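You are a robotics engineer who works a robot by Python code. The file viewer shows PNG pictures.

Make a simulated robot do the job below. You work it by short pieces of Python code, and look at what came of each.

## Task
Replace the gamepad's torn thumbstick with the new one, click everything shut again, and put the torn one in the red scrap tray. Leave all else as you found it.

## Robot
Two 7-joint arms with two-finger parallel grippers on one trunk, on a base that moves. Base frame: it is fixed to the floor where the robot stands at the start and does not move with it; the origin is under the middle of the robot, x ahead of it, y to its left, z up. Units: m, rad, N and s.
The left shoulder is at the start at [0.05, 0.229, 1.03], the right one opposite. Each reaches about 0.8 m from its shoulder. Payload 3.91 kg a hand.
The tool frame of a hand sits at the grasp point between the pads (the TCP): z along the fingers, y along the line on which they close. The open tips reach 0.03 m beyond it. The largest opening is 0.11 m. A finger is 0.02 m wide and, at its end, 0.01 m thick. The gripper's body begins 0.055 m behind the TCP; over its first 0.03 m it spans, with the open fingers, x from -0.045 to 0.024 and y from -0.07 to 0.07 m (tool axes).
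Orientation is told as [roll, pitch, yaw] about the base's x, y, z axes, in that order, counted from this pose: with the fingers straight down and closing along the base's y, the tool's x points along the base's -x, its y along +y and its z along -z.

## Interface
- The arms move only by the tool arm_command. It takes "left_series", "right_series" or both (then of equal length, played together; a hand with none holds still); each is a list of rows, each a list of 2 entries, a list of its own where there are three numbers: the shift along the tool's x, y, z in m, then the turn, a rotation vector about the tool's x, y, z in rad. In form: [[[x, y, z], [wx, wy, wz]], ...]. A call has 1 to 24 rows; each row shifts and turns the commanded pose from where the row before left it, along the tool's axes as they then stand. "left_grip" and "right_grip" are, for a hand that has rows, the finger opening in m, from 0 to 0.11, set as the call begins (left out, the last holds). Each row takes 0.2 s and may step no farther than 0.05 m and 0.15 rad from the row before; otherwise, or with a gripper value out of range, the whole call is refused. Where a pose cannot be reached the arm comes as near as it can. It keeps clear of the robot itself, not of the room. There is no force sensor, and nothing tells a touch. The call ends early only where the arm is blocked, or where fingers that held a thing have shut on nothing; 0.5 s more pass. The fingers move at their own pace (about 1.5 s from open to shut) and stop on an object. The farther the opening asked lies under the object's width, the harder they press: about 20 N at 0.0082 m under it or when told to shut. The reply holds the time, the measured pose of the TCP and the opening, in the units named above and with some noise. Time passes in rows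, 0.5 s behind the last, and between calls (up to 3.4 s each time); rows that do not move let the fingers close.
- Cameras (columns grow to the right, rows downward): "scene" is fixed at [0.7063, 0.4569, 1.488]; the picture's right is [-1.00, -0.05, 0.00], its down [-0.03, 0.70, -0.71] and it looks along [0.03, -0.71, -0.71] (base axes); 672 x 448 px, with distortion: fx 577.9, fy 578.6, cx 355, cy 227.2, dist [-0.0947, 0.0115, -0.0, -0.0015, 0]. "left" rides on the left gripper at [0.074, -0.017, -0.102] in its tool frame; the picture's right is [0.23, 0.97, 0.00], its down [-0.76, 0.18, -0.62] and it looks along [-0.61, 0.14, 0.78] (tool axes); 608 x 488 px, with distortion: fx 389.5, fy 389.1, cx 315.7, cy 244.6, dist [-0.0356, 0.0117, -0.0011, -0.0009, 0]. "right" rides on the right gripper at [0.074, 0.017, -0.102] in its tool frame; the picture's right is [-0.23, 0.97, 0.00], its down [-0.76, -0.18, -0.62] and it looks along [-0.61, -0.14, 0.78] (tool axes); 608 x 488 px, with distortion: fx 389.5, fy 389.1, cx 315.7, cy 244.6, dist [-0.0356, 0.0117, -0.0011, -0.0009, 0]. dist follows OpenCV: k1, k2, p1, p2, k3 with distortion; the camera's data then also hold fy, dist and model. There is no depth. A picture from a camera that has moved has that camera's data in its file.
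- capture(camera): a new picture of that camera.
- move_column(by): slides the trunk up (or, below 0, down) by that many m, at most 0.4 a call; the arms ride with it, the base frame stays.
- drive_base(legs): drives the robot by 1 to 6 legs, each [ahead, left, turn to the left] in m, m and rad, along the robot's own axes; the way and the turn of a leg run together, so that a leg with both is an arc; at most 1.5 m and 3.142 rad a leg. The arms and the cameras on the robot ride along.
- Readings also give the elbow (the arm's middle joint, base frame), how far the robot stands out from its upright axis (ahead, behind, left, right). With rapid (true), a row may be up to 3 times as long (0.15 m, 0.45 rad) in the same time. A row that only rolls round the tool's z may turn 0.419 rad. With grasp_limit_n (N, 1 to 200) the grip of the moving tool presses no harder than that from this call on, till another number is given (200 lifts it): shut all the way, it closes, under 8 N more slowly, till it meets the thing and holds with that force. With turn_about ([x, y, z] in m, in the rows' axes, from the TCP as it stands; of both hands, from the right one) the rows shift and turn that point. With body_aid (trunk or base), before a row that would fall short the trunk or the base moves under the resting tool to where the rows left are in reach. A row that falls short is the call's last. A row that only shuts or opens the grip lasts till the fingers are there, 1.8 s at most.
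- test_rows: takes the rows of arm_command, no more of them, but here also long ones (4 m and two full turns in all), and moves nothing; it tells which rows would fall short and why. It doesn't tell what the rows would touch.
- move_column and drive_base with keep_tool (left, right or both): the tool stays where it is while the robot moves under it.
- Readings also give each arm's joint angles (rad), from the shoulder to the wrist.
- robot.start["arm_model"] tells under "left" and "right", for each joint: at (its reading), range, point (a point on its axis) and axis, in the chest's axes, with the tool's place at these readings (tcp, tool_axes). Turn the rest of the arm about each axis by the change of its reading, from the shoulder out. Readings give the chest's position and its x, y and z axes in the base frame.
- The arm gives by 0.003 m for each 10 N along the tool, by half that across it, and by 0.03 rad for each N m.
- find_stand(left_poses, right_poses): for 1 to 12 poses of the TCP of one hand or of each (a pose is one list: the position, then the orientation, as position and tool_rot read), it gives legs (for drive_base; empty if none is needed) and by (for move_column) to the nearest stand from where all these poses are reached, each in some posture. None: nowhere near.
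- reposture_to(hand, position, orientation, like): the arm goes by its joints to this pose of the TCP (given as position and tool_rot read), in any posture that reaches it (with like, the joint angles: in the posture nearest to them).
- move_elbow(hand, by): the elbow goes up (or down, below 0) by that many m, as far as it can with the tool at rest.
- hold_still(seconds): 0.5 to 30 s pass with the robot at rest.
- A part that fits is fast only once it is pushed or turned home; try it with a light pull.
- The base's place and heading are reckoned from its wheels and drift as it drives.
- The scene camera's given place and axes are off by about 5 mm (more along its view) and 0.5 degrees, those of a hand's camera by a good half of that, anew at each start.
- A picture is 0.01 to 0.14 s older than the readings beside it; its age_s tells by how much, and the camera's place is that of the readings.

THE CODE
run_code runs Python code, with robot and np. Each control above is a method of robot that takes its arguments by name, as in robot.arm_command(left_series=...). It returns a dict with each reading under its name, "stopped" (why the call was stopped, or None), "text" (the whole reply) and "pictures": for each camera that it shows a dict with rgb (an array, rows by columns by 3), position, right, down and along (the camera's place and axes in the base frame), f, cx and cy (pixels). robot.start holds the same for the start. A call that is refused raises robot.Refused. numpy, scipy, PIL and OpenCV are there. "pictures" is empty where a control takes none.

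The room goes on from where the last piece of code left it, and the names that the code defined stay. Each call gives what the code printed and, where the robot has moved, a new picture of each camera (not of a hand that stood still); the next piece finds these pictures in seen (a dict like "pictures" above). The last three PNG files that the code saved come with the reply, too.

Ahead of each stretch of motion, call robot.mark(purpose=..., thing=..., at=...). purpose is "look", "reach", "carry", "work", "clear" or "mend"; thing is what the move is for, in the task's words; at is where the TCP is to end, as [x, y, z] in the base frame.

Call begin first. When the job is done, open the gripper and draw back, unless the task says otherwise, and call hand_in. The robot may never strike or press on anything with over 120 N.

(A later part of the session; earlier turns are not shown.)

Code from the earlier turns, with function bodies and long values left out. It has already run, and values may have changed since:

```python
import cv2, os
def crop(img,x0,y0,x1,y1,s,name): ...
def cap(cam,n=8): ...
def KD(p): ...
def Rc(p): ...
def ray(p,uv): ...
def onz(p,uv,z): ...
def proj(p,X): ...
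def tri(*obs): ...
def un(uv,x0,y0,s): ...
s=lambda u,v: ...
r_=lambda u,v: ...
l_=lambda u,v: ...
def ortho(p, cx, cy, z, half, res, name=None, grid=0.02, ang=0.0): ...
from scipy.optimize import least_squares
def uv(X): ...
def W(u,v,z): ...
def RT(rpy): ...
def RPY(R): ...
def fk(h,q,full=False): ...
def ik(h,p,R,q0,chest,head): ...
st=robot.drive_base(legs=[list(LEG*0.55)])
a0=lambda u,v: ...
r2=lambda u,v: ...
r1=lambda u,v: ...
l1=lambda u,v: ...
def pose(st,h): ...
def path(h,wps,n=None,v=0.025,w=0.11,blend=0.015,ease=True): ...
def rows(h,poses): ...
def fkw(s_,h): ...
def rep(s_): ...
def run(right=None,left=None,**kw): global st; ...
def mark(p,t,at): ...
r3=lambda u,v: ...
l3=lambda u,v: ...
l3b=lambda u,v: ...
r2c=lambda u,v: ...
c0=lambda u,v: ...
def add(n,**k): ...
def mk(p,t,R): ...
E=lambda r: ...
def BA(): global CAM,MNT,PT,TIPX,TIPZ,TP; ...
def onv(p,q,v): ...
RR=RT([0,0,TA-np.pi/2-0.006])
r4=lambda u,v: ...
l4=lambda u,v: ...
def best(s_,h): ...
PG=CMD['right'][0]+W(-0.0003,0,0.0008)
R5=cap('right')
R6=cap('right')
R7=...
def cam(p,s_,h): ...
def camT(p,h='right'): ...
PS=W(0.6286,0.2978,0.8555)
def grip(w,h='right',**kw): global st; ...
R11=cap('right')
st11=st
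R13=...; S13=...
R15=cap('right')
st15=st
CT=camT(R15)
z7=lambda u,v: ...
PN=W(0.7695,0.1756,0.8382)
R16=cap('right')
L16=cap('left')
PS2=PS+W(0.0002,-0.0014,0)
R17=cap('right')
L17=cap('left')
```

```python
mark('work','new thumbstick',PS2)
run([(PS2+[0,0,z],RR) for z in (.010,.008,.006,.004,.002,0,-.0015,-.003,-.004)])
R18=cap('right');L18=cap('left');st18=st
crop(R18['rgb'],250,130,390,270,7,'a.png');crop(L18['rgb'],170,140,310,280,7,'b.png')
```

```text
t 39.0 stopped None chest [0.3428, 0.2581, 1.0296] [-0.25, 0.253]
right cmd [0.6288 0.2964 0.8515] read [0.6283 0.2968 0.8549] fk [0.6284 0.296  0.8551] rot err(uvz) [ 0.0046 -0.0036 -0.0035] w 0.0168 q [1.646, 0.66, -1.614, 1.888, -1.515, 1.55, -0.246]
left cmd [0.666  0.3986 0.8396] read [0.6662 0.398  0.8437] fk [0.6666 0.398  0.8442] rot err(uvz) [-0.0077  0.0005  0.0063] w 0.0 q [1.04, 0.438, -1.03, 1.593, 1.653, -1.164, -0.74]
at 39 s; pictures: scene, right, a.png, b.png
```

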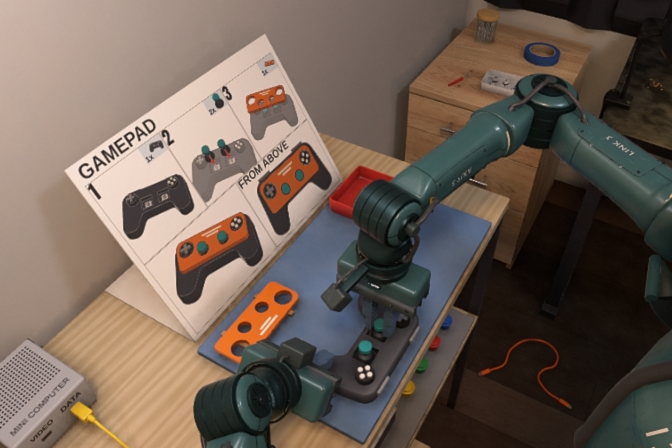

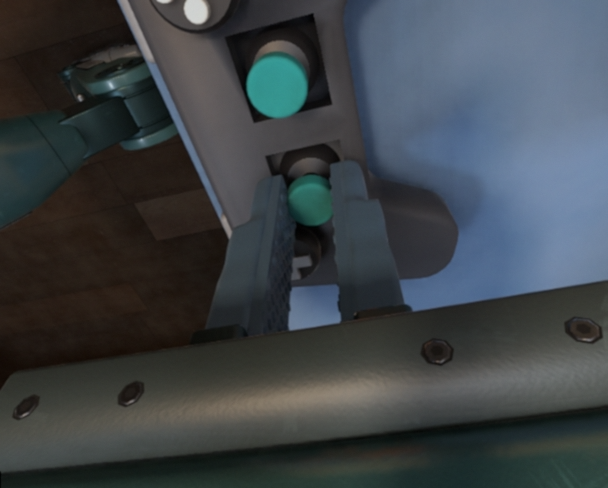

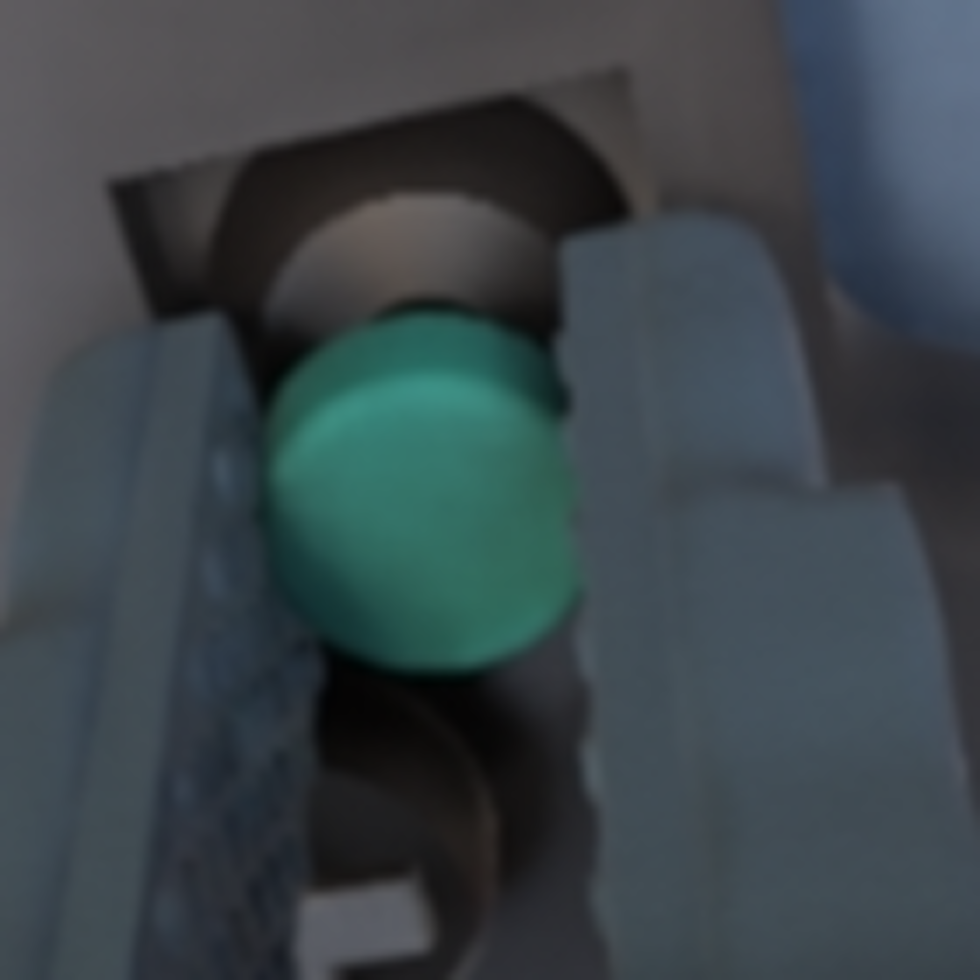

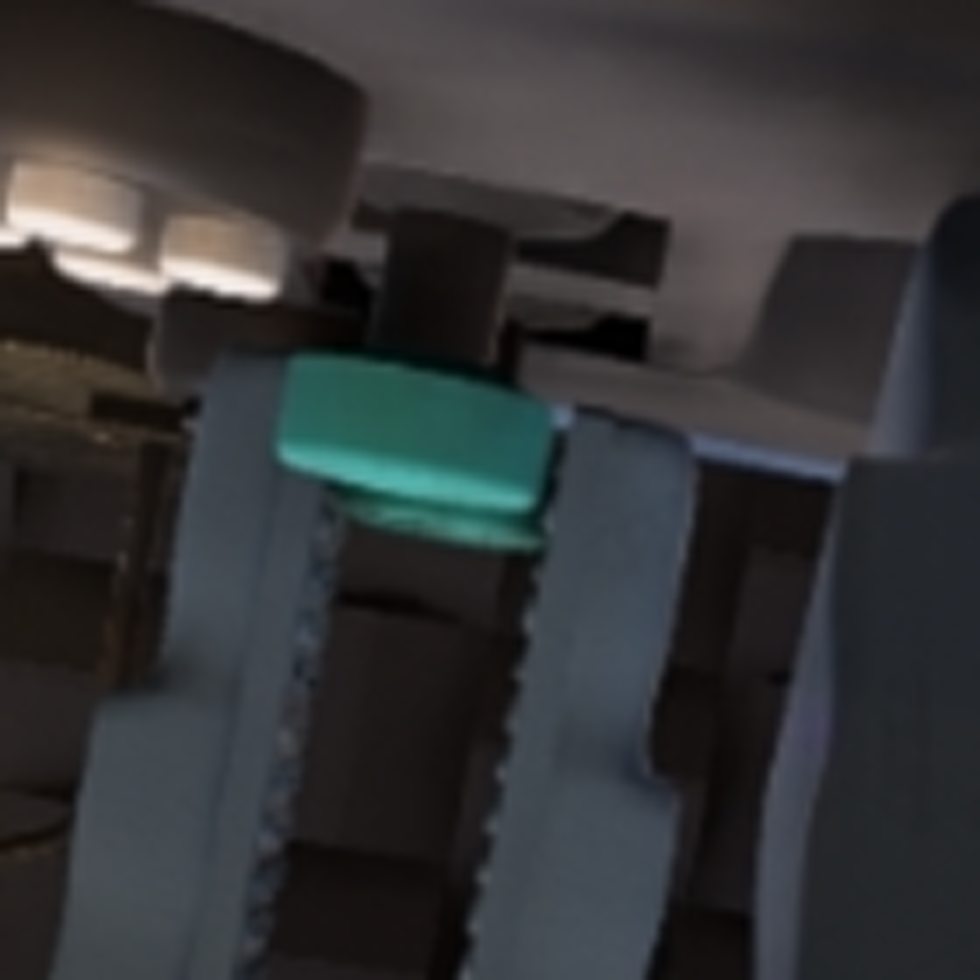

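```python
mark('work','new thumbstick',PS2)
run([(PS2+[0,0,z],RR) for z in (-.0055,-.007)])
R19=cap('right');L19=cap('left');st19=st
run([(PS2+[0,0,z],RR) for z in (-.003,0,.001,.0016)])
R20=cap('right');L20=cap('left');st20=st
def shift(a,b,box):
    x0,y0,x1,y1=box
    g=lambda p: p['rgb'].astype(np.float32).mean(2)
    T=g(a)[y0:y1,x0:x1].copy();M=np.float32([[1,0,x0],[0,1,y0]])
    I=g(b);m=8;xa,ya=max(0,x0-m),max(0,y0-m)
    r=cv2.matchTemplate(I[ya:y1+m,xa:x1+m],T,cv2.TM_CCOEFF_NORMED);loc=cv2.minMaxLoc(r)[3];M[:,2]=[xa+loc[0],ya+loc[1]]
    cc,M=cv2.findTransformECC(T,I,M,cv2.MOTION_TRANSLATION,(3,100,1e-6),None,1)
    return (M[:,2]-[x0,y0]).round(2),round(cc,3)
for n,L_,R_ in (('press',L19,R19),('pull',L20,R20)):
    print(n,'buttons',shift(L18,L_,(165,155,212,185)),'finger',shift(L18,L_,(176,225,200,250)),'cap',shift(L18,L_,(222,212,243,223)),'| R well',shift(R18,R_,(258,145,278,170)),'R stick',shift(R18,R_,(292,163,328,195)))
crop(R20['rgb'],250,130,390,270,7,'a.png');crop(L20['rgb'],170,140,310,280,7,'b.png')
```

```text
t 39.6 stopped None chest [0.3426, 0.2589, 1.0298] [-0.25, 0.253]
right cmd [0.6288 0.2964 0.8485] read [0.6281 0.2969 0.8548] fk [0.6284 0.2959 0.8543] rot err(uvz) [ 0.0039 -0.0035 -0.0035] w 0.0168 q [1.644, 0.66, -1.614, 1.888, -1.517, 1.55, -0.246]
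left cmd [0.666  0.3986 0.8396] read [0.6669 0.3987 0.8446] fk [0.666  0.3977 0.8446] rot err(uvz) [-0.0081 -0.0006  0.0046] w 0.0 q [1.04, 0.438, -1.03, 1.595, 1.653, -1.164, -0.74]
t 40.8 stopped None chest [0.3442, 0.2575, 1.0298] [-0.25, 0.253]
right cmd [0.6288 0.2964 0.8571] read [0.6287 0.2967 0.8551] fk [0.6279 0.2958 0.8554] rot err(uvz) [0.0036 0.0005 0.0004] w 0.0168 q [1.646, 0.66, -1.613, 1.887, -1.511, 1.553, -0.251]
left cmd [0.666  0.3986 0.8396] read [0.6672 0.3987 0.8447] fk [0.666  0.3977 0.8446] rot err(uvz) [-0.0081  0.001   0.0059] w 0.0 q [1.04, 0.438, -1.03, 1.595, 1.653, -1.164, -0.738]
press buttons (array([0.79, 0.28]), 0.996) finger (array([ 0.09, -0.09]), 0.998) cap (array([0.38, 0.16]), 0.993) | R well (array([0.71, 0.12]), 0.999) R stick (array([0.13, 0.22]), 0.997)
pull buttons (array([1.11, 0.57]), 0.994) finger (array([1.08, 0.35]), 0.991) cap (array([0.24, 0.34]), 0.987) | R well (array([0.67, 0.25]), 0.999) R stick (array([0.11, 0.27]), 0.997)
at 41 s; pictures: scene, a.png, b.png
```

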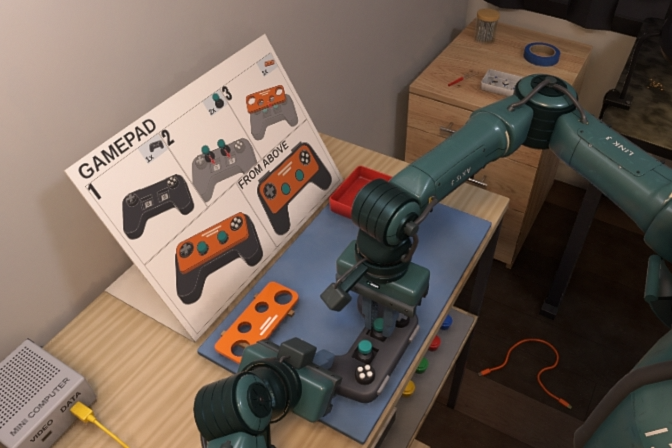

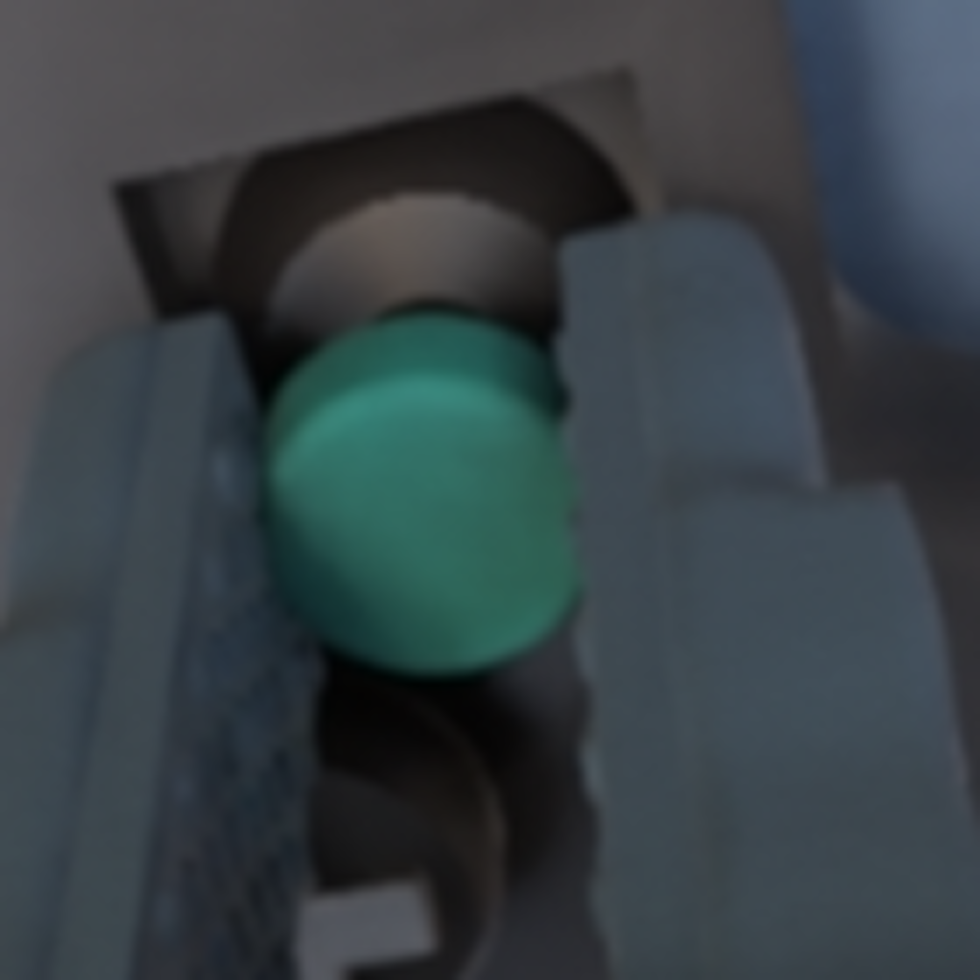

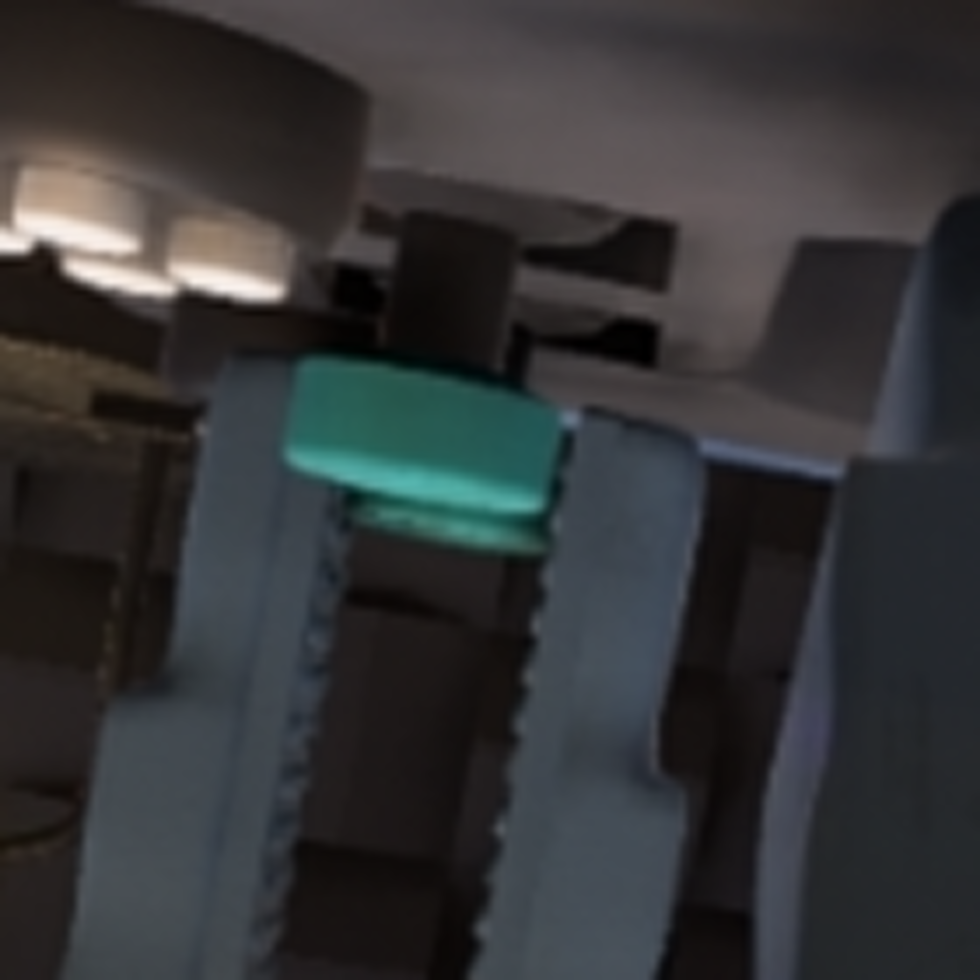

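```python
mark('work','new thumbstick',PS2)
run([(PS2+[0,0,z],RR) for z in (.0023,)])
R21=cap('right');L21=cap('left');st21=st
for n,L_,R_ in (('pull',L21,R21),):
    print(n,'buttons',shift(L20,L_,(165,155,212,185)),'dpad',shift(L20,L_,(255,165,295,212)),'finger',shift(L20,L_,(176,225,200,250)),'| R well',shift(R20,R_,(258,145,278,170)),'R stick',shift(R20,R_,(292,163,328,195)))
```

```text
t 41.2 stopped None chest [0.3443, 0.2576, 1.0299] [-0.25, 0.253]
right cmd [0.6288 0.2964 0.8578] read [0.6284 0.2967 0.8561] fk [0.6279 0.2965 0.8567] rot err(uvz) [ 0.0036 -0.0011 -0.0004] w 0.0168 q [1.648, 0.658, -1.611, 1.887, -1.51, 1.555, -0.248]
left cmd [0.666  0.3986 0.8396] read [0.6673 0.3987 0.8448] fk [0.6661 0.3977 0.8446] rot err(uvz) [-0.0081  0.001   0.0059] w 0.0 q [1.04, 0.438, -1.03, 1.595, 1.653, -1.164, -0.738]
pull buttons (array([-0.58,  0.32]), 0.994) dpad (array([-0.63,  0.2 ]), 0.984) finger (array([-0.76,  0.76]), 0.988) | R well (array([ 0.19, -0.19]), 0.999) R stick (array([-0.01,  0.01]), 1.0)
at 41 s; pictures: scene
```

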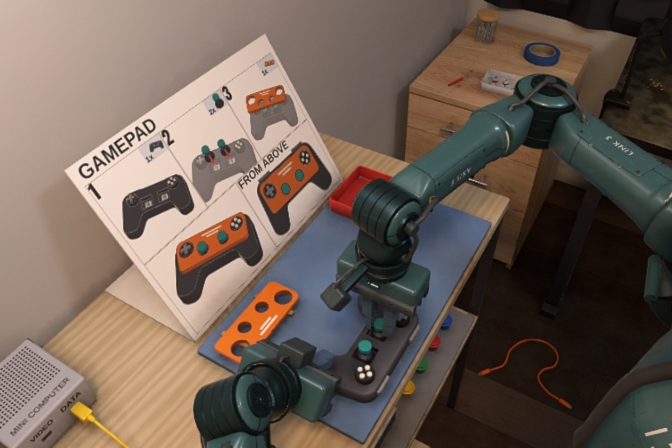

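```python
L21=cap('left',16);R21=cap('right',16);S21=cap('scene',16)
boxes={'bg':(25,165,115,250),'card':(425,230,525,325),'buttons':(165,155,212,185),'leftcap':(208,188,250,210),'well':(245,160,268,184),'Rhandle':(270,158,298,186),'fingerN':(176,225,200,250),'fingerF':(238,225,275,255),'shoulder':(108,82,135,125),'handleTip':(370,95,402,180)}
for n,b in boxes.items():
    o=[]
    for L_ in (L19,L20,L21):
        try:
            d,c=shift(L18,L_,b);o.append((d[0],round(d[1]-0.19*d[0],2)))
        except Exception as e:o.append(None)
    print(n,o)
for n,b in {'well':(258,145,278,170),'leftwell':(220,10,335,130),'handle':(410,180,470,285),'stick':(292,163,328,195),'floor':(50,30,150,150),'matedge':(150,90,200,170)}.items():
    print('R',n,[shift(R18,R_,b)[0] for R_ in (R19,R20,R21)])
print('scene',shift(S13,S21,(400,330,422,352)),shift(S13,S21,(352,360,380,385)))
crop(L21['rgb'],170,140,310,280,7,'a.png');crop(R21['rgb'],250,130,390,270,7,'b.png')
```

```text
bg [(np.float64(-0.01), np.float64(0.25)), (np.float64(0.17), np.float64(-0.39)), (np.float64(0.19), np.float64(-0.51))]
card [(np.float64(0.25), np.float64(-0.04)), (np.float64(0.28), np.float64(-0.02)), (np.float64(0.16), np.float64(-0.16))]
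buttons [(np.float64(0.79), np.float64(0.13)), (np.float64(1.11), np.float64(0.36)), (np.float64(0.54), np.float64(0.78))]
leftcap [(np.float64(0.47), np.float64(0.05)), (np.float64(1.13), np.float64(0.29)), (np.float64(0.48), np.float64(0.81))]
well [(np.float64(0.57), np.float64(0.14)), (np.float64(1.18), np.float64(0.28)), (np.float64(0.62), np.float64(0.69))]
Rhandle [(np.float64(0.48), np.float64(0.1)), (np.float64(1.22), np.float64(0.11)), (np.float64(0.65), np.float64(0.32))]
fingerN [(np.float64(0.09), np.float64(-0.11)), (np.float64(1.08), np.float64(0.14)), (np.float64(0.24), np.float64(1.09))]
fingerF [(np.float64(0.04), np.float64(-0.05)), (np.float64(1.14), np.float64(-0.07)), (np.float64(0.28), np.float64(0.7))]
shoulder [(np.float64(0.88), np.float64(0.16)), (np.float64(1.13), np.float64(0.66)), (np.float64(0.44), np.float64(0.95))]
handleTip [(np.float64(0.77), np.float64(-0.09)), (np.float64(0.77), np.float64(-0.22)), (np.float64(0.56), np.float64(-0.3))]
R well [array([0.71, 0.12]), array([0.67, 0.25]), array([0.85, 0.1 ])]
R leftwell [array([0.88, 0.1 ]), array([0.45, 0.16]), array([ 0.83, -0.23])]
R handle [array([0.64, 0.1 ]), array([1.2 , 0.11]), array([1.05, 0.41])]
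R stick [array([0.13, 0.22]), array([0.11, 0.27]), array([0.12, 0.3 ])]
R floor [array([ 0.22, -0.15]), array([ 0.03, -1.37]), array([ 0.86, -1.03])]
R matedge [array([ 0.41, -0.21]), array([-0.49, -0.97]), array([ 0.52, -0.9 ])]
scene (array([-0.25, -0.33]), 0.945) (array([-0.16, -0.26]), 0.995)
at 41 s; pictures: a.png, b.png
```

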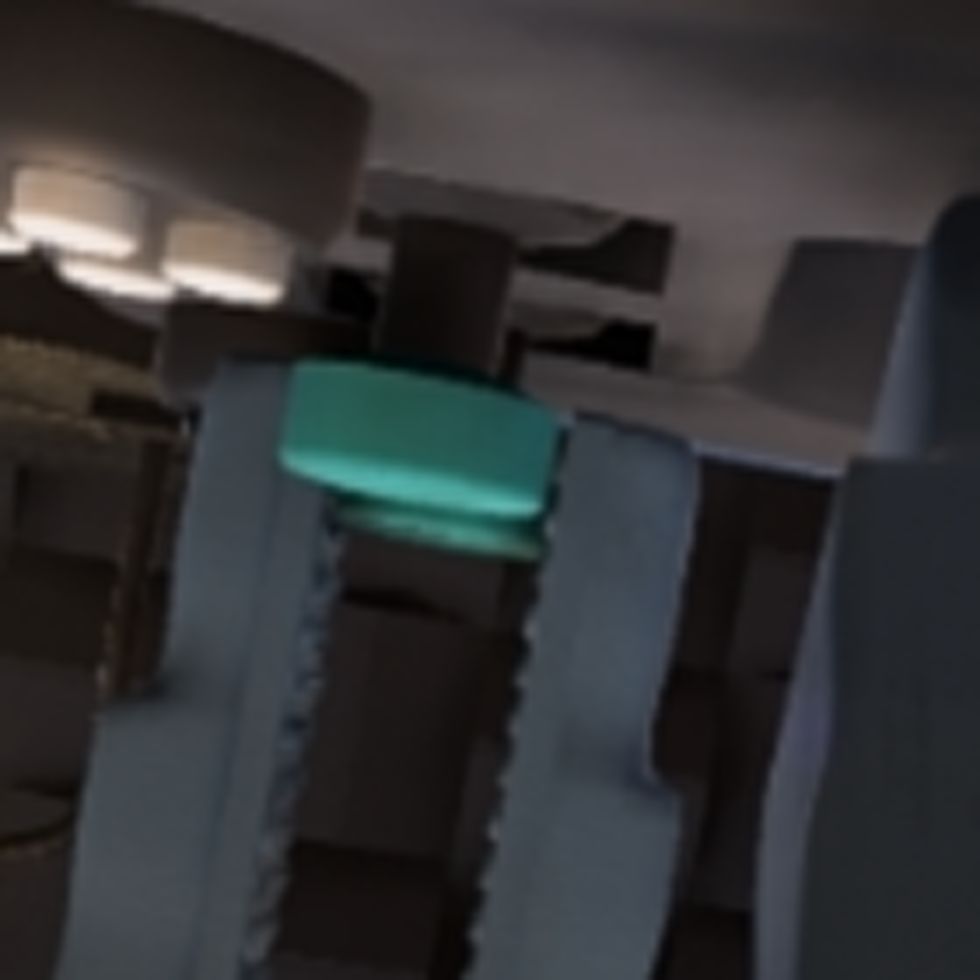

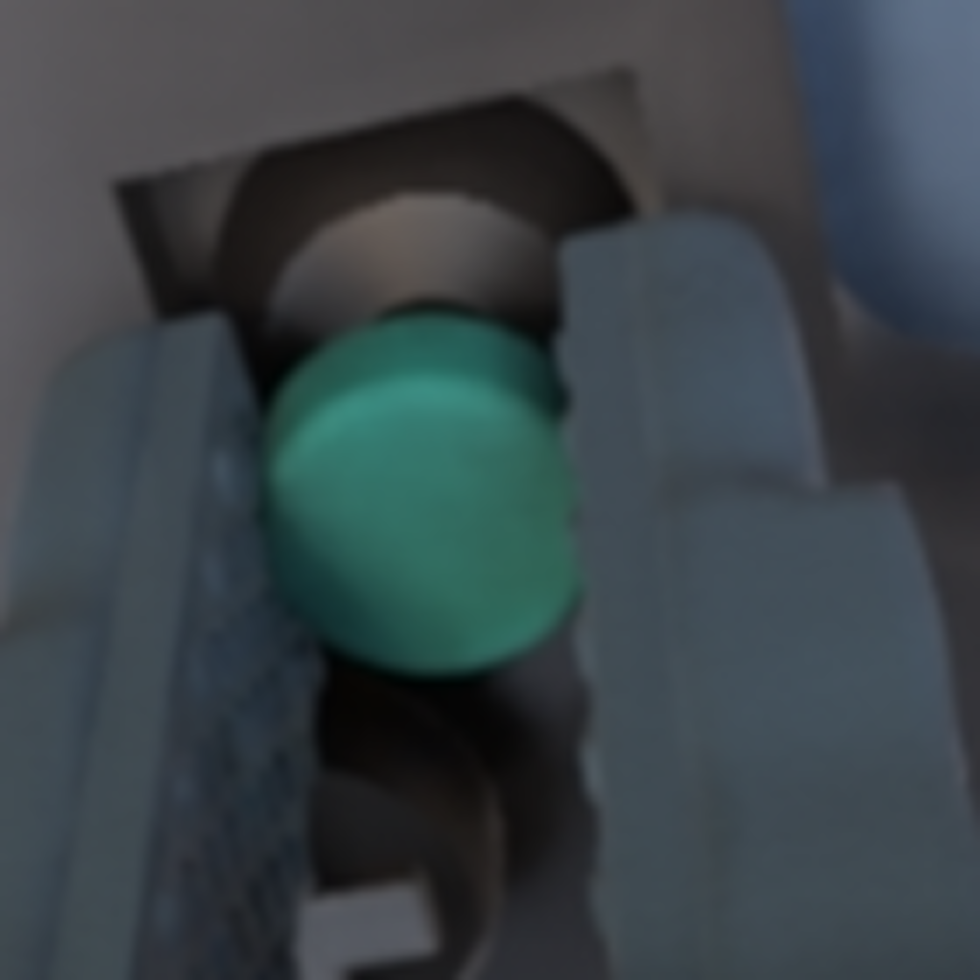

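```python
mark('clear','new thumbstick',PS2)
run([(PS2+[0,0,.0006],RR)]*2,right_grip=0.068)
if st['right_gripper_width']>0.02:
    R22=cap('right');L22=cap('left');st22=st
    PREG=W(0.7946,0.3598,0.8314)
    mark('reach',"gamepad's faceplate",PREG)
    run(path('right',[PS2+[0,0,.03],W(0.74,0.325,0.888),PREG+[0,0,.035],PREG+[0,0,.003]],n=13)+[(PREG,RR)])
    R23=cap('right');L23=cap('left');S23=cap('scene');st23=st
    for b in [(235,160,295,258),(285,105,360,135),(190,2,290,40),(280,300,400,322)]:
        try: print(shift(R6,R23,b),shift(R7,R23,b))
        except Exception as e: print(None)
    crop(S23['rgb'],295,275,435,415,7,'a.png');crop(L23['rgb'],170,140,310,280,7,'b.png')
```

```text
t 42.2 stopped None chest [0.344, 0.2576, 1.0299] [-0.25, 0.253]
right cmd [0.6288 0.2964 0.8561] read [0.6279 0.2967 0.8559] fk [0.6277 0.2961 0.8554] rot err(uvz) [ 0.001  -0.0009 -0.0015] w 0.0675 q [1.646, 0.658, -1.613, 1.888, -1.513, 1.555, -0.246]
left cmd [0.666  0.3986 0.8396] read [0.6671 0.3986 0.8446] fk [0.6661 0.3977 0.8446] rot err(uvz) [-0.0081  0.001   0.0059] w 0.0 q [1.04, 0.438, -1.03, 1.595, 1.653, -1.164, -0.738]
t 45.4 stopped None chest [0.3441, 0.2576, 1.0299] [-0.25, 0.253]
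right cmd [0.7946 0.3598 0.8314] read [0.7933 0.36   0.8305] fk [0.7928 0.3595 0.8306] rot err(uvz) [ 0.0004 -0.0004  0.0008] w 0.0675 q [1.581, 0.171, -1.634, 0.897, -1.524, 1.529, -0.752]
left cmd [0.666  0.3986 0.8396] read [0.6671 0.3986 0.8446] fk [0.6662 0.3977 0.8446] rot err(uvz) [-0.0081 -0.0005  0.0046] w 0.0 q [1.04, 0.438, -1.03, 1.595, 1.653, -1.164, -0.74]
(array([ 1.34, -1.69]), 0.954) (array([ 1.52, -0.99]), 0.933)
(array([ 1.83, -0.93]), 0.808) (array([ 1.87, -1.85]), 0.999)
(array([ 2.49, -1.79]), 0.689) (array([ 2.24, -2.4 ]), 0.967)
(array([ 1.61, -0.33]), 0.886) (array([ 1.22, -0.37]), 0.997)
at 45 s; pictures: scene, right, a.png, b.png
```

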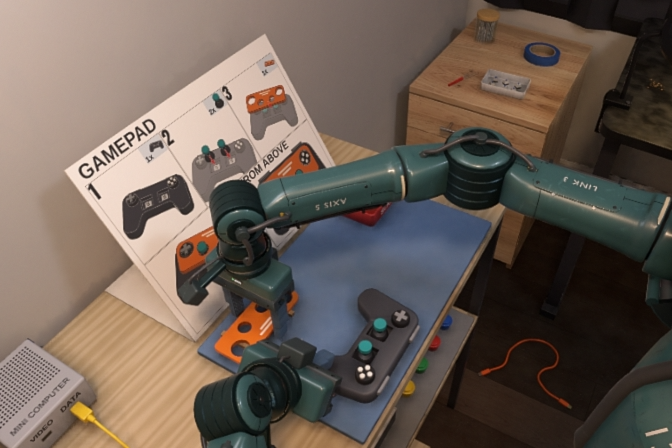

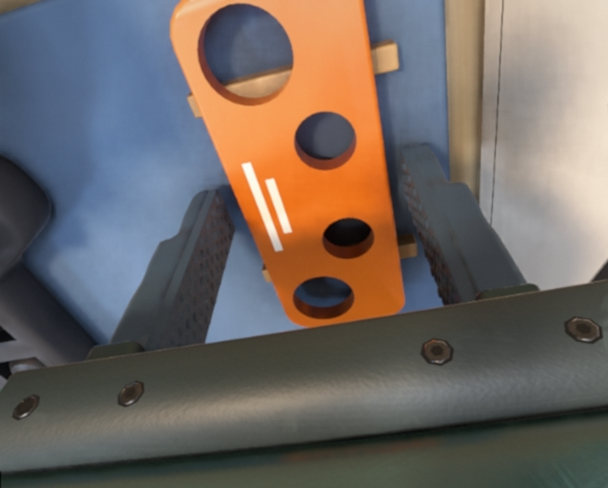

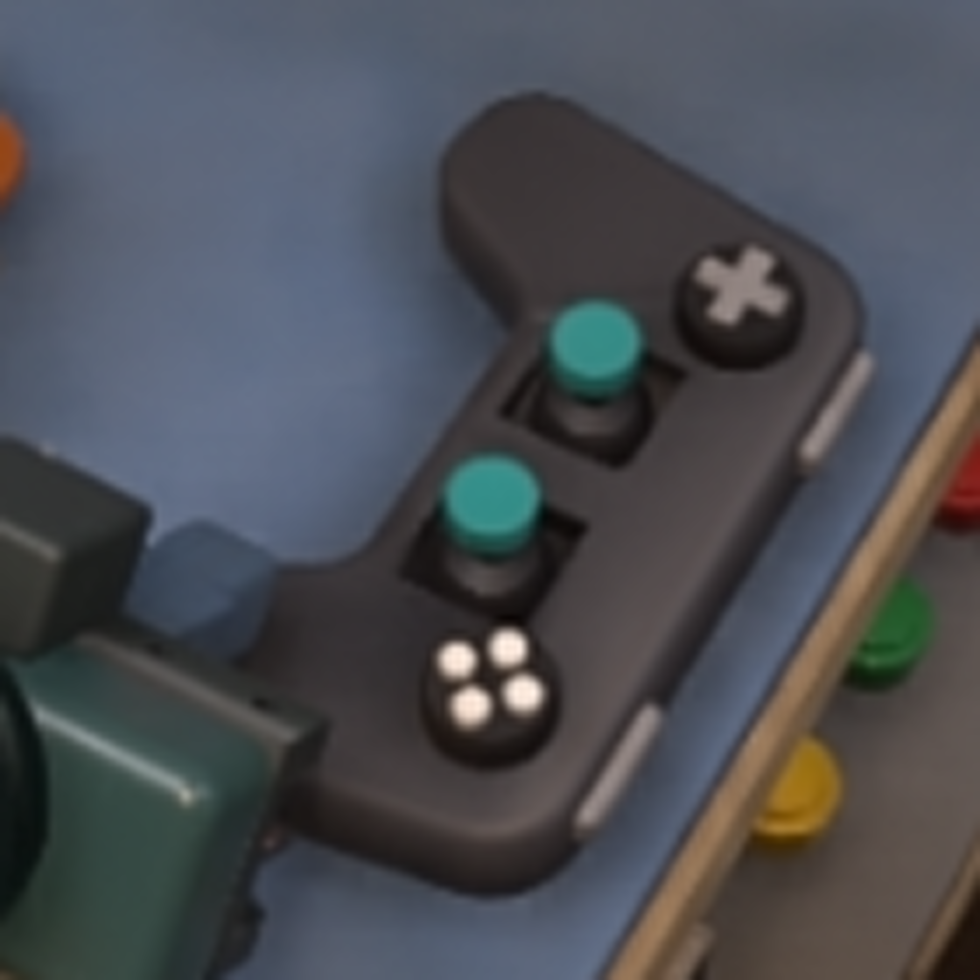

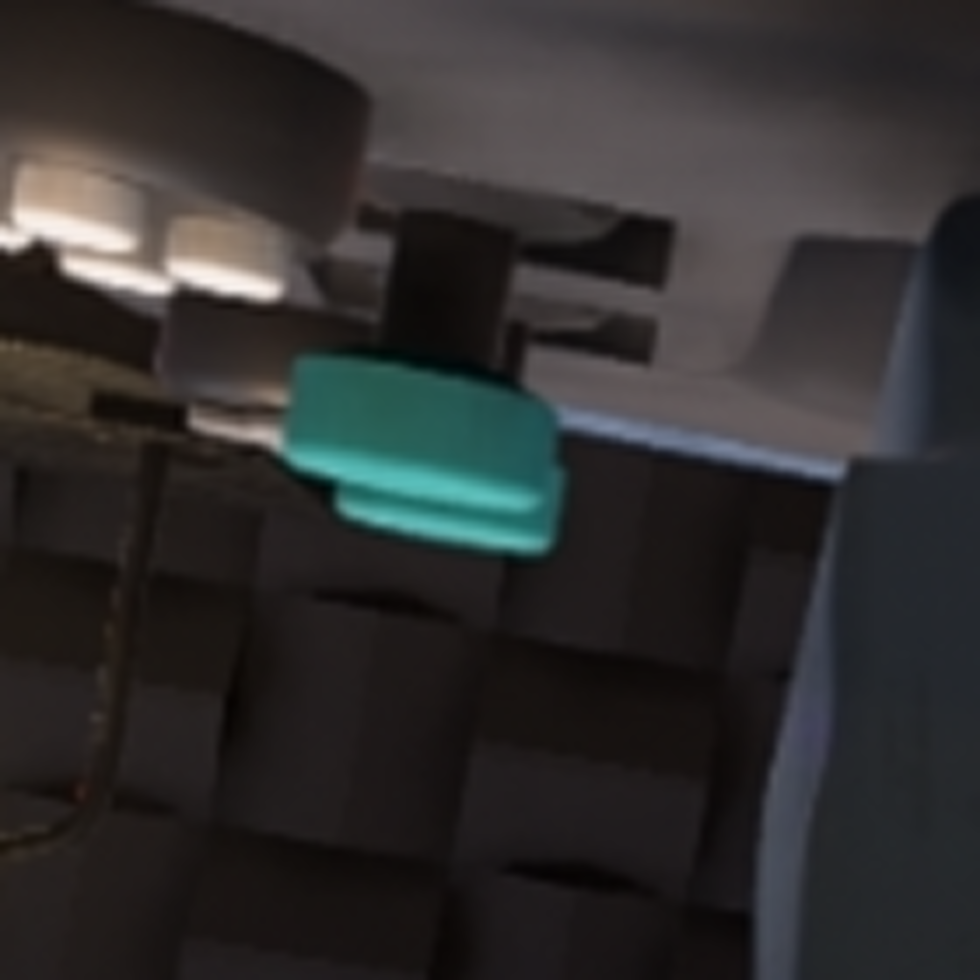

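```python
PREG2=PREG+W(0.0006,0.0003,0)
mark('reach',"gamepad's faceplate",PREG2)
run([(PREG2,RR)]*2,right_grip=0.045)
R24=cap('right')
print([shift(R7,R24,b)[0] for b in [(235,160,295,258),(285,105,360,135),(190,2,290,40),(280,300,400,322)]])
if 0.053<st['right_gripper_width']<0.0558:
    mark('carry',"gamepad's faceplate",PG+[0,0,.023])
    run(path('right',[PREG2+[0,0,.03],PG+W(.115,-.002,.052),PG+W(.012,-.006,.052),PG+W(0,0,.038),PG+[0,0,.025]],n=15)+[(PG+[0,0,.023],RR)])
    R25=cap('right');L25=cap('left');st25=st
    print([shift(R7,R25,b)[0] for b in [(235,160,295,258),(285,105,360,125),(190,2,290,20),(280,310,400,322)]])
    crop(R25['rgb'],170,0,470,330,4,'a.png');crop(L25['rgb'],60,90,380,310,4.5,'b.png')
```

```text
t 46.4 stopped None chest [0.3441, 0.2576, 1.0299] [-0.25, 0.253]
right cmd [0.7952 0.3601 0.8314] read [0.7939 0.36   0.8319] fk [0.7936 0.3595 0.8306] rot err(uvz) [ 0.0004 -0.0007 -0.0001] w 0.055 q [1.581, 0.169, -1.634, 0.892, -1.524, 1.529, -0.754]
left cmd [0.666  0.3986 0.8396] read [0.6671 0.3986 0.8446] fk [0.6662 0.3977 0.8446] rot err(uvz) [-0.0081 -0.0005  0.0046] w 0.0 q [1.04, 0.438, -1.03, 1.595, 1.653, -1.164, -0.74]
[array([-0.11, -0.26]), array([-0.01, -0.62]), array([ 0.12, -0.89]), array([-0.25,  0.22])]
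t 49.8 stopped None chest [0.3449, 0.2605, 1.0285] [-0.25, 0.253]
right cmd [0.62   0.3185 0.8727] read [0.6203 0.318  0.8732] fk [0.619  0.3179 0.8727] rot err(uvz) [ 0.0014 -0.0005 -0.0014] w 0.055 q [1.688, 0.597, -1.604, 1.883, -1.468, 1.571, -0.19]
left cmd [0.666  0.3986 0.8396] read [0.6671 0.3986 0.8446] fk [0.6657 0.3976 0.845 ] rot err(uvz) [-0.0069 -0.0011  0.0032] w 0.0 q [1.042, 0.438, -1.03, 1.597, 1.653, -1.166, -0.738]
[array([-0.05,  0.14]), array([ 0.16, -0.77]), array([ 0.76, -1.18]), array([ 3.91, -0.75])]
at 50 s; pictures: scene, right, a.png, b.png
```

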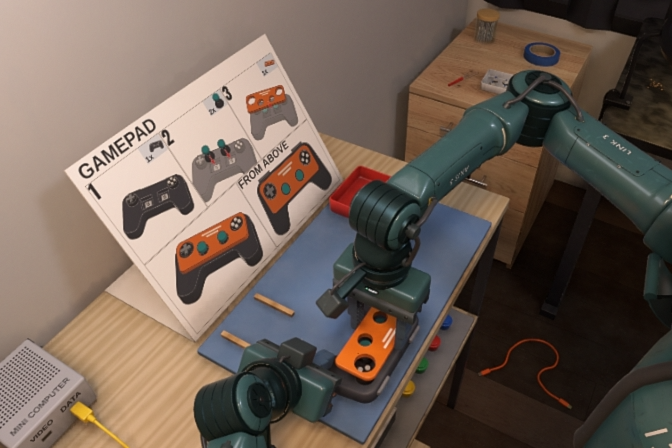

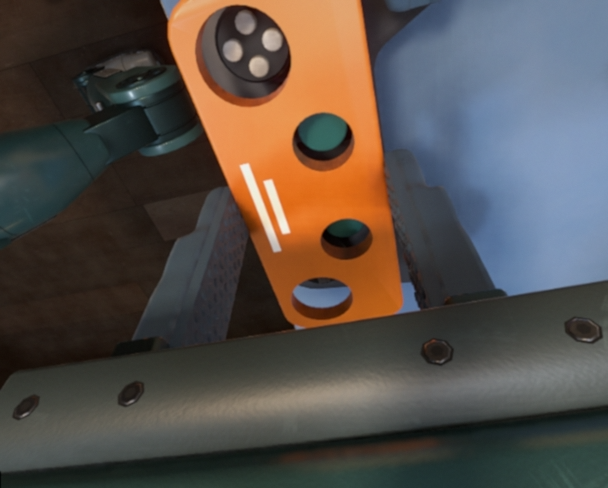

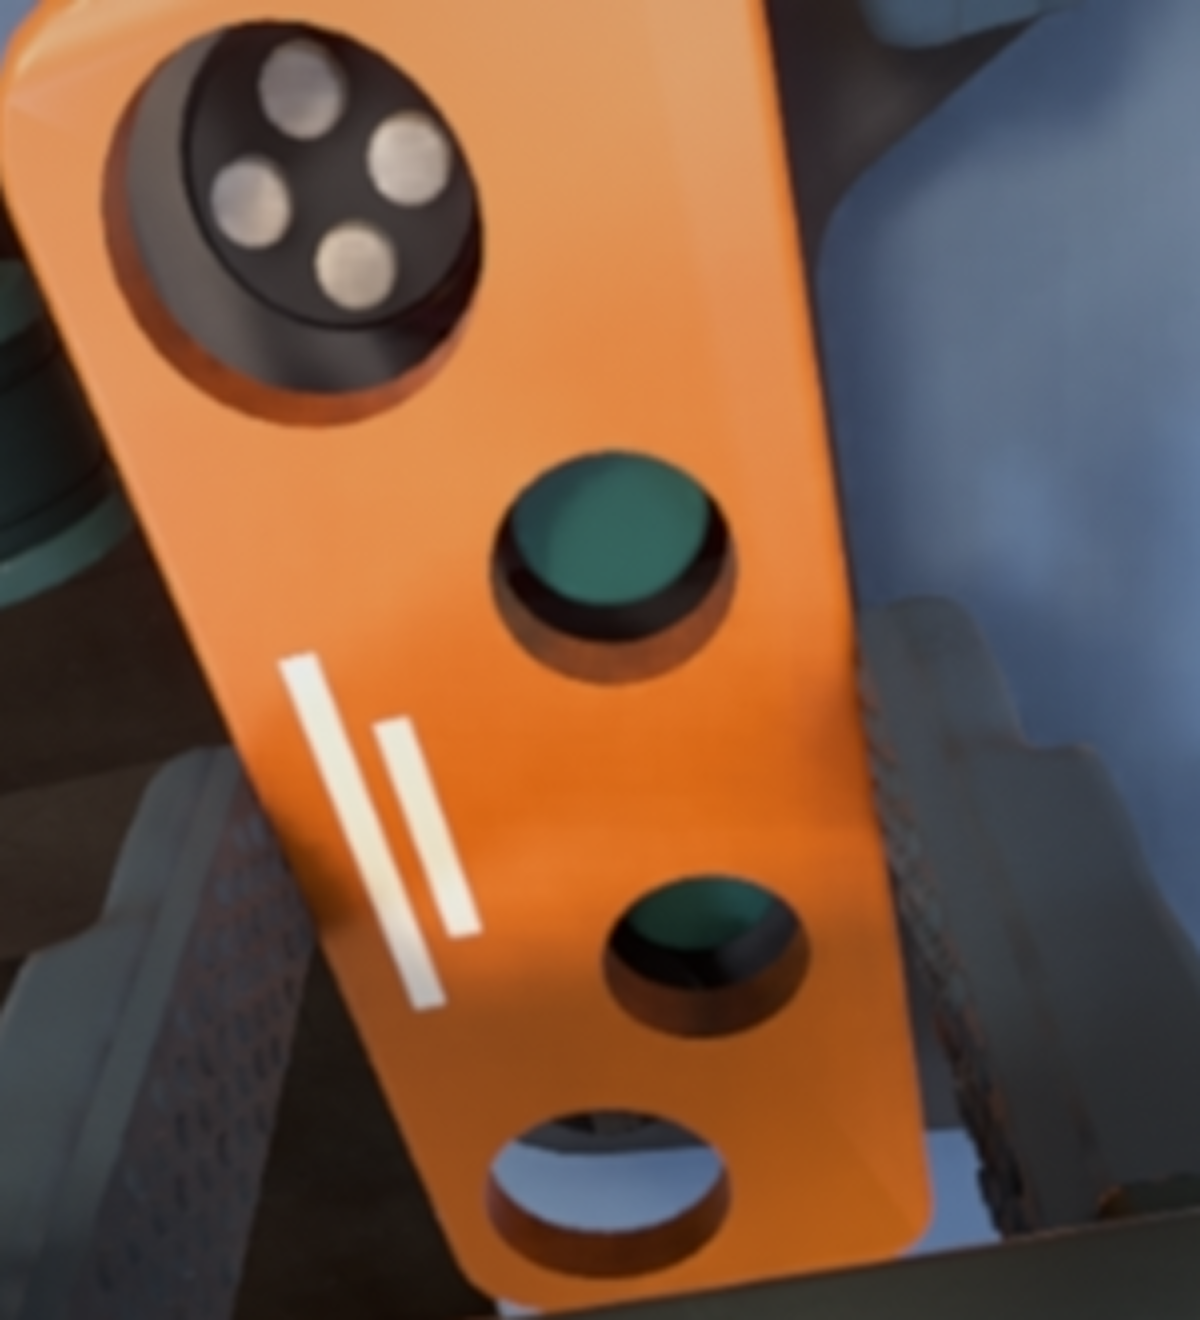

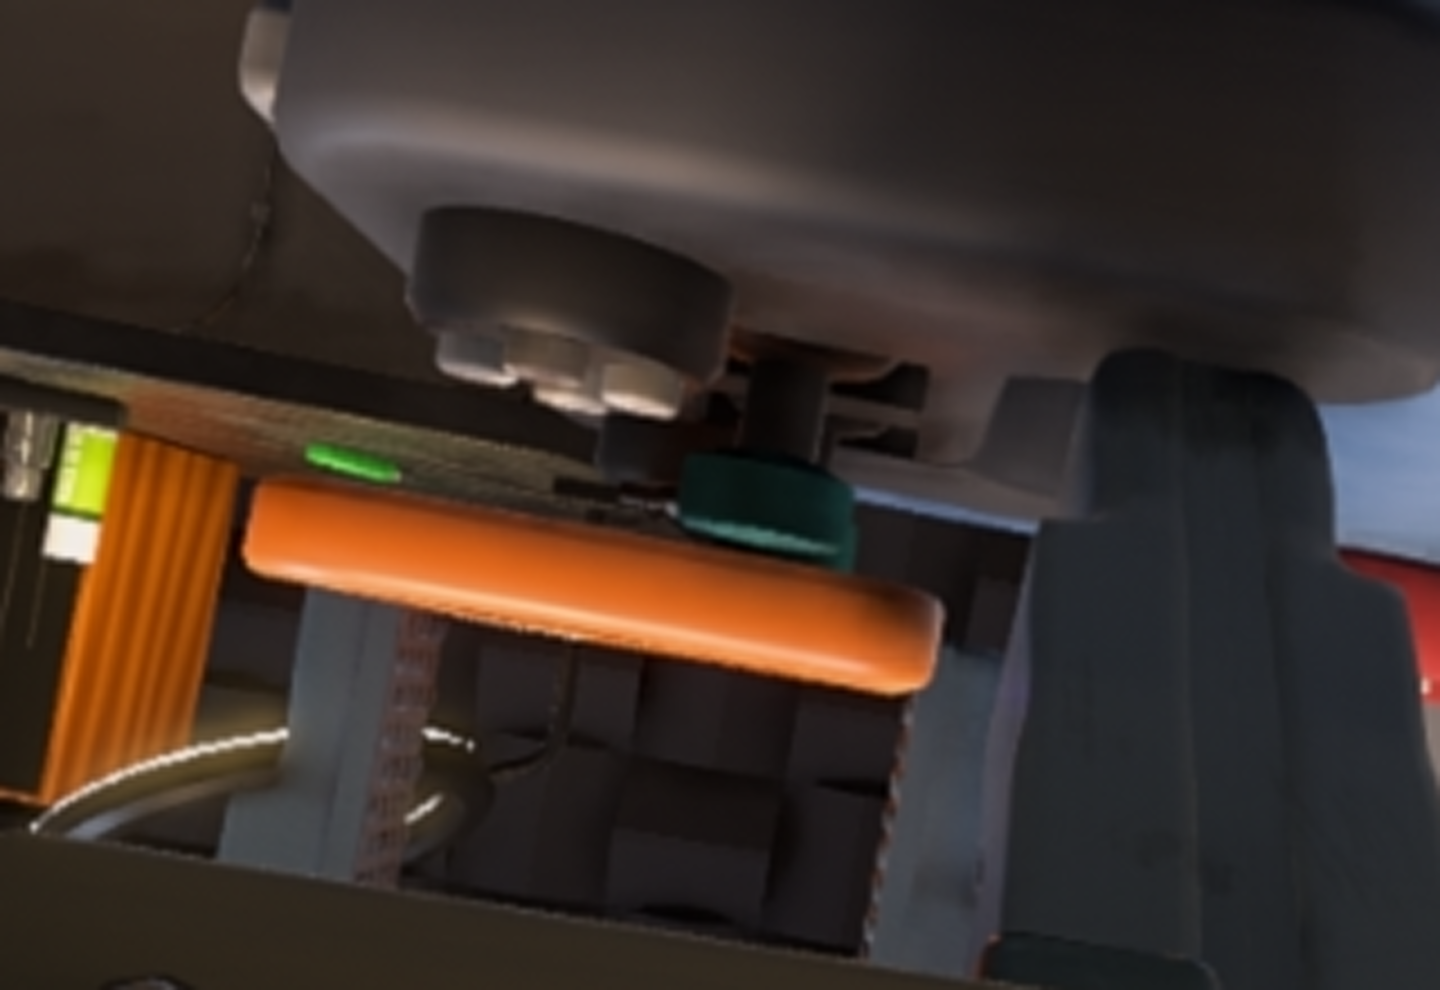

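```python
r33=lambda u,v: un((u,v),170,0,3)
def cen(pts,z):
    X=np.array([onz(CT,q,z) for q in pts]);return (X.mean(0)*1000).round(2),round(np.linalg.norm(X-X.mean(0),axis=1).mean()*1000,3)
print('R5',cen([r33(*q) for q in [(188,110),(286,169),(240,261),(147,206)]],0.8491-0.8298))
print('R6',cen([r33(*q) for q in [(208,96),(298,153),(254,238),(168,187)]],0.859-0.8298))
print('R25',cen([r4(*q) for q in [(301,90),(408,159),(355,267),(250,204)]],0.8729-0.8298))
def circ(p,C,c0_,r0,z,ang,sign,ch):
    im=p['rgb'].astype(np.float32)@np.float32(ch);pts=[]
    for a in np.radians(np.linspace(*ang,40)):
        rs=np.linspace(r0-.0018,r0+.0018,73);X=np.c_[c0_[0]+rs*np.cos(a),c0_[1]+rs*np.sin(a),np.full(73,z)]
        q=proj(C,X).astype(np.float32);v=cv2.remap(im,q[None,:,0].copy(),q[None,:,1].copy(),cv2.INTER_CUBIC)[0]
        g=np.convolve(sign*np.gradient(v),np.hanning(11),'same');pts.append(X[np.argmax(g),:2])
    pts=np.array(pts)
    s_=least_squares(lambda x:np.r_[np.linalg.norm(pts-x[:2],axis=1)-x[2]],[*c0_,r0],loss='soft_l1',f_scale=1e-4)
    return (s_.x*1000).round(2)
for n,p,zt in (('R5',R5,.8491),('R6',R6,.859),('R25',R25,.8729)):
    print(n,'big',circ(p,CT,(.051,-.008),.0135,.0225,(0,350),1,(1,.5,0)),'hole',circ(p,CT,(.020,.0088),.0102,.0225,(0,350),1,(1,0,0)),'hole2',circ(p,CT,(-.021,.0088),.0102,.0225,(0,350),1,(1,0,0)),'cap',circ(p,CT,(.020,.0088),.009,zt-.8355,(85,275),-1,(-1,1,0)))
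```

```text
R5 (array([50.97, -8.43, 19.3 ]), np.float64(6.963))
R6 (array([50.39, -8.36, 29.2 ]), np.float64(6.961))
R25 (array([50.9 , -8.48, 43.1 ]), np.float64(6.962))
R5 big [50.86 -8.44 13.78] hole [19.94  8.59 10.41] hole2 [-21.5    8.74  10.31] cap [19.86  8.53  8.91]
R6 big [50.85 -8.46 13.79] hole [20.21  8.59 10.2 ] hole2 [-21.36   8.81  10.2 ] cap [19.29  8.76  9.19]
R25 big [51.14 -8.43 13.78] hole [20.4   8.59 10.23] hole2 [-21.18   8.78  10.18] cap [20.    8.44  9.06]
at 50 s; pictures: none, as the robot has not moved
```

```python
PG2=PG+W(0,-0.0002,0)
mark('work',"gamepad's faceplate",PG2)
run([(PG2+[0,0,z],RR) for z in (.020,.0175,.015,.012,.009,.006,.003,.001,-.001,-.003,-.005,-.007)])
R26=cap('right');L26=cap('left');st26=st
crop(R26['rgb'],170,0,470,330,3,'a.png');crop(L26['rgb'],60,90,380,310,3.5,'b.png')
```

```text
t 52.4 stopped None chest [0.3435, 0.2574, 1.0295] [-0.25, 0.253]
right cmd [0.62   0.3183 0.8427] read [0.6182 0.3187 0.8487] fk [0.6195 0.3183 0.8494] rot err(uvz) [ 0.0029 -0.0011 -0.0005] w 0.055 q [1.644, 0.597, -1.628, 1.887, -1.518, 1.534, -0.188]
left cmd [0.666  0.3986 0.8396] read [0.6666 0.3984 0.8446] fk [0.6662 0.3978 0.8445] rot err(uvz) [-0.0081  0.001   0.0059] w 0.0 q [1.04, 0.438, -1.03, 1.595, 1.653, -1.164, -0.738]
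at 52 s; pictures: scene, right, a.png, b.png
```

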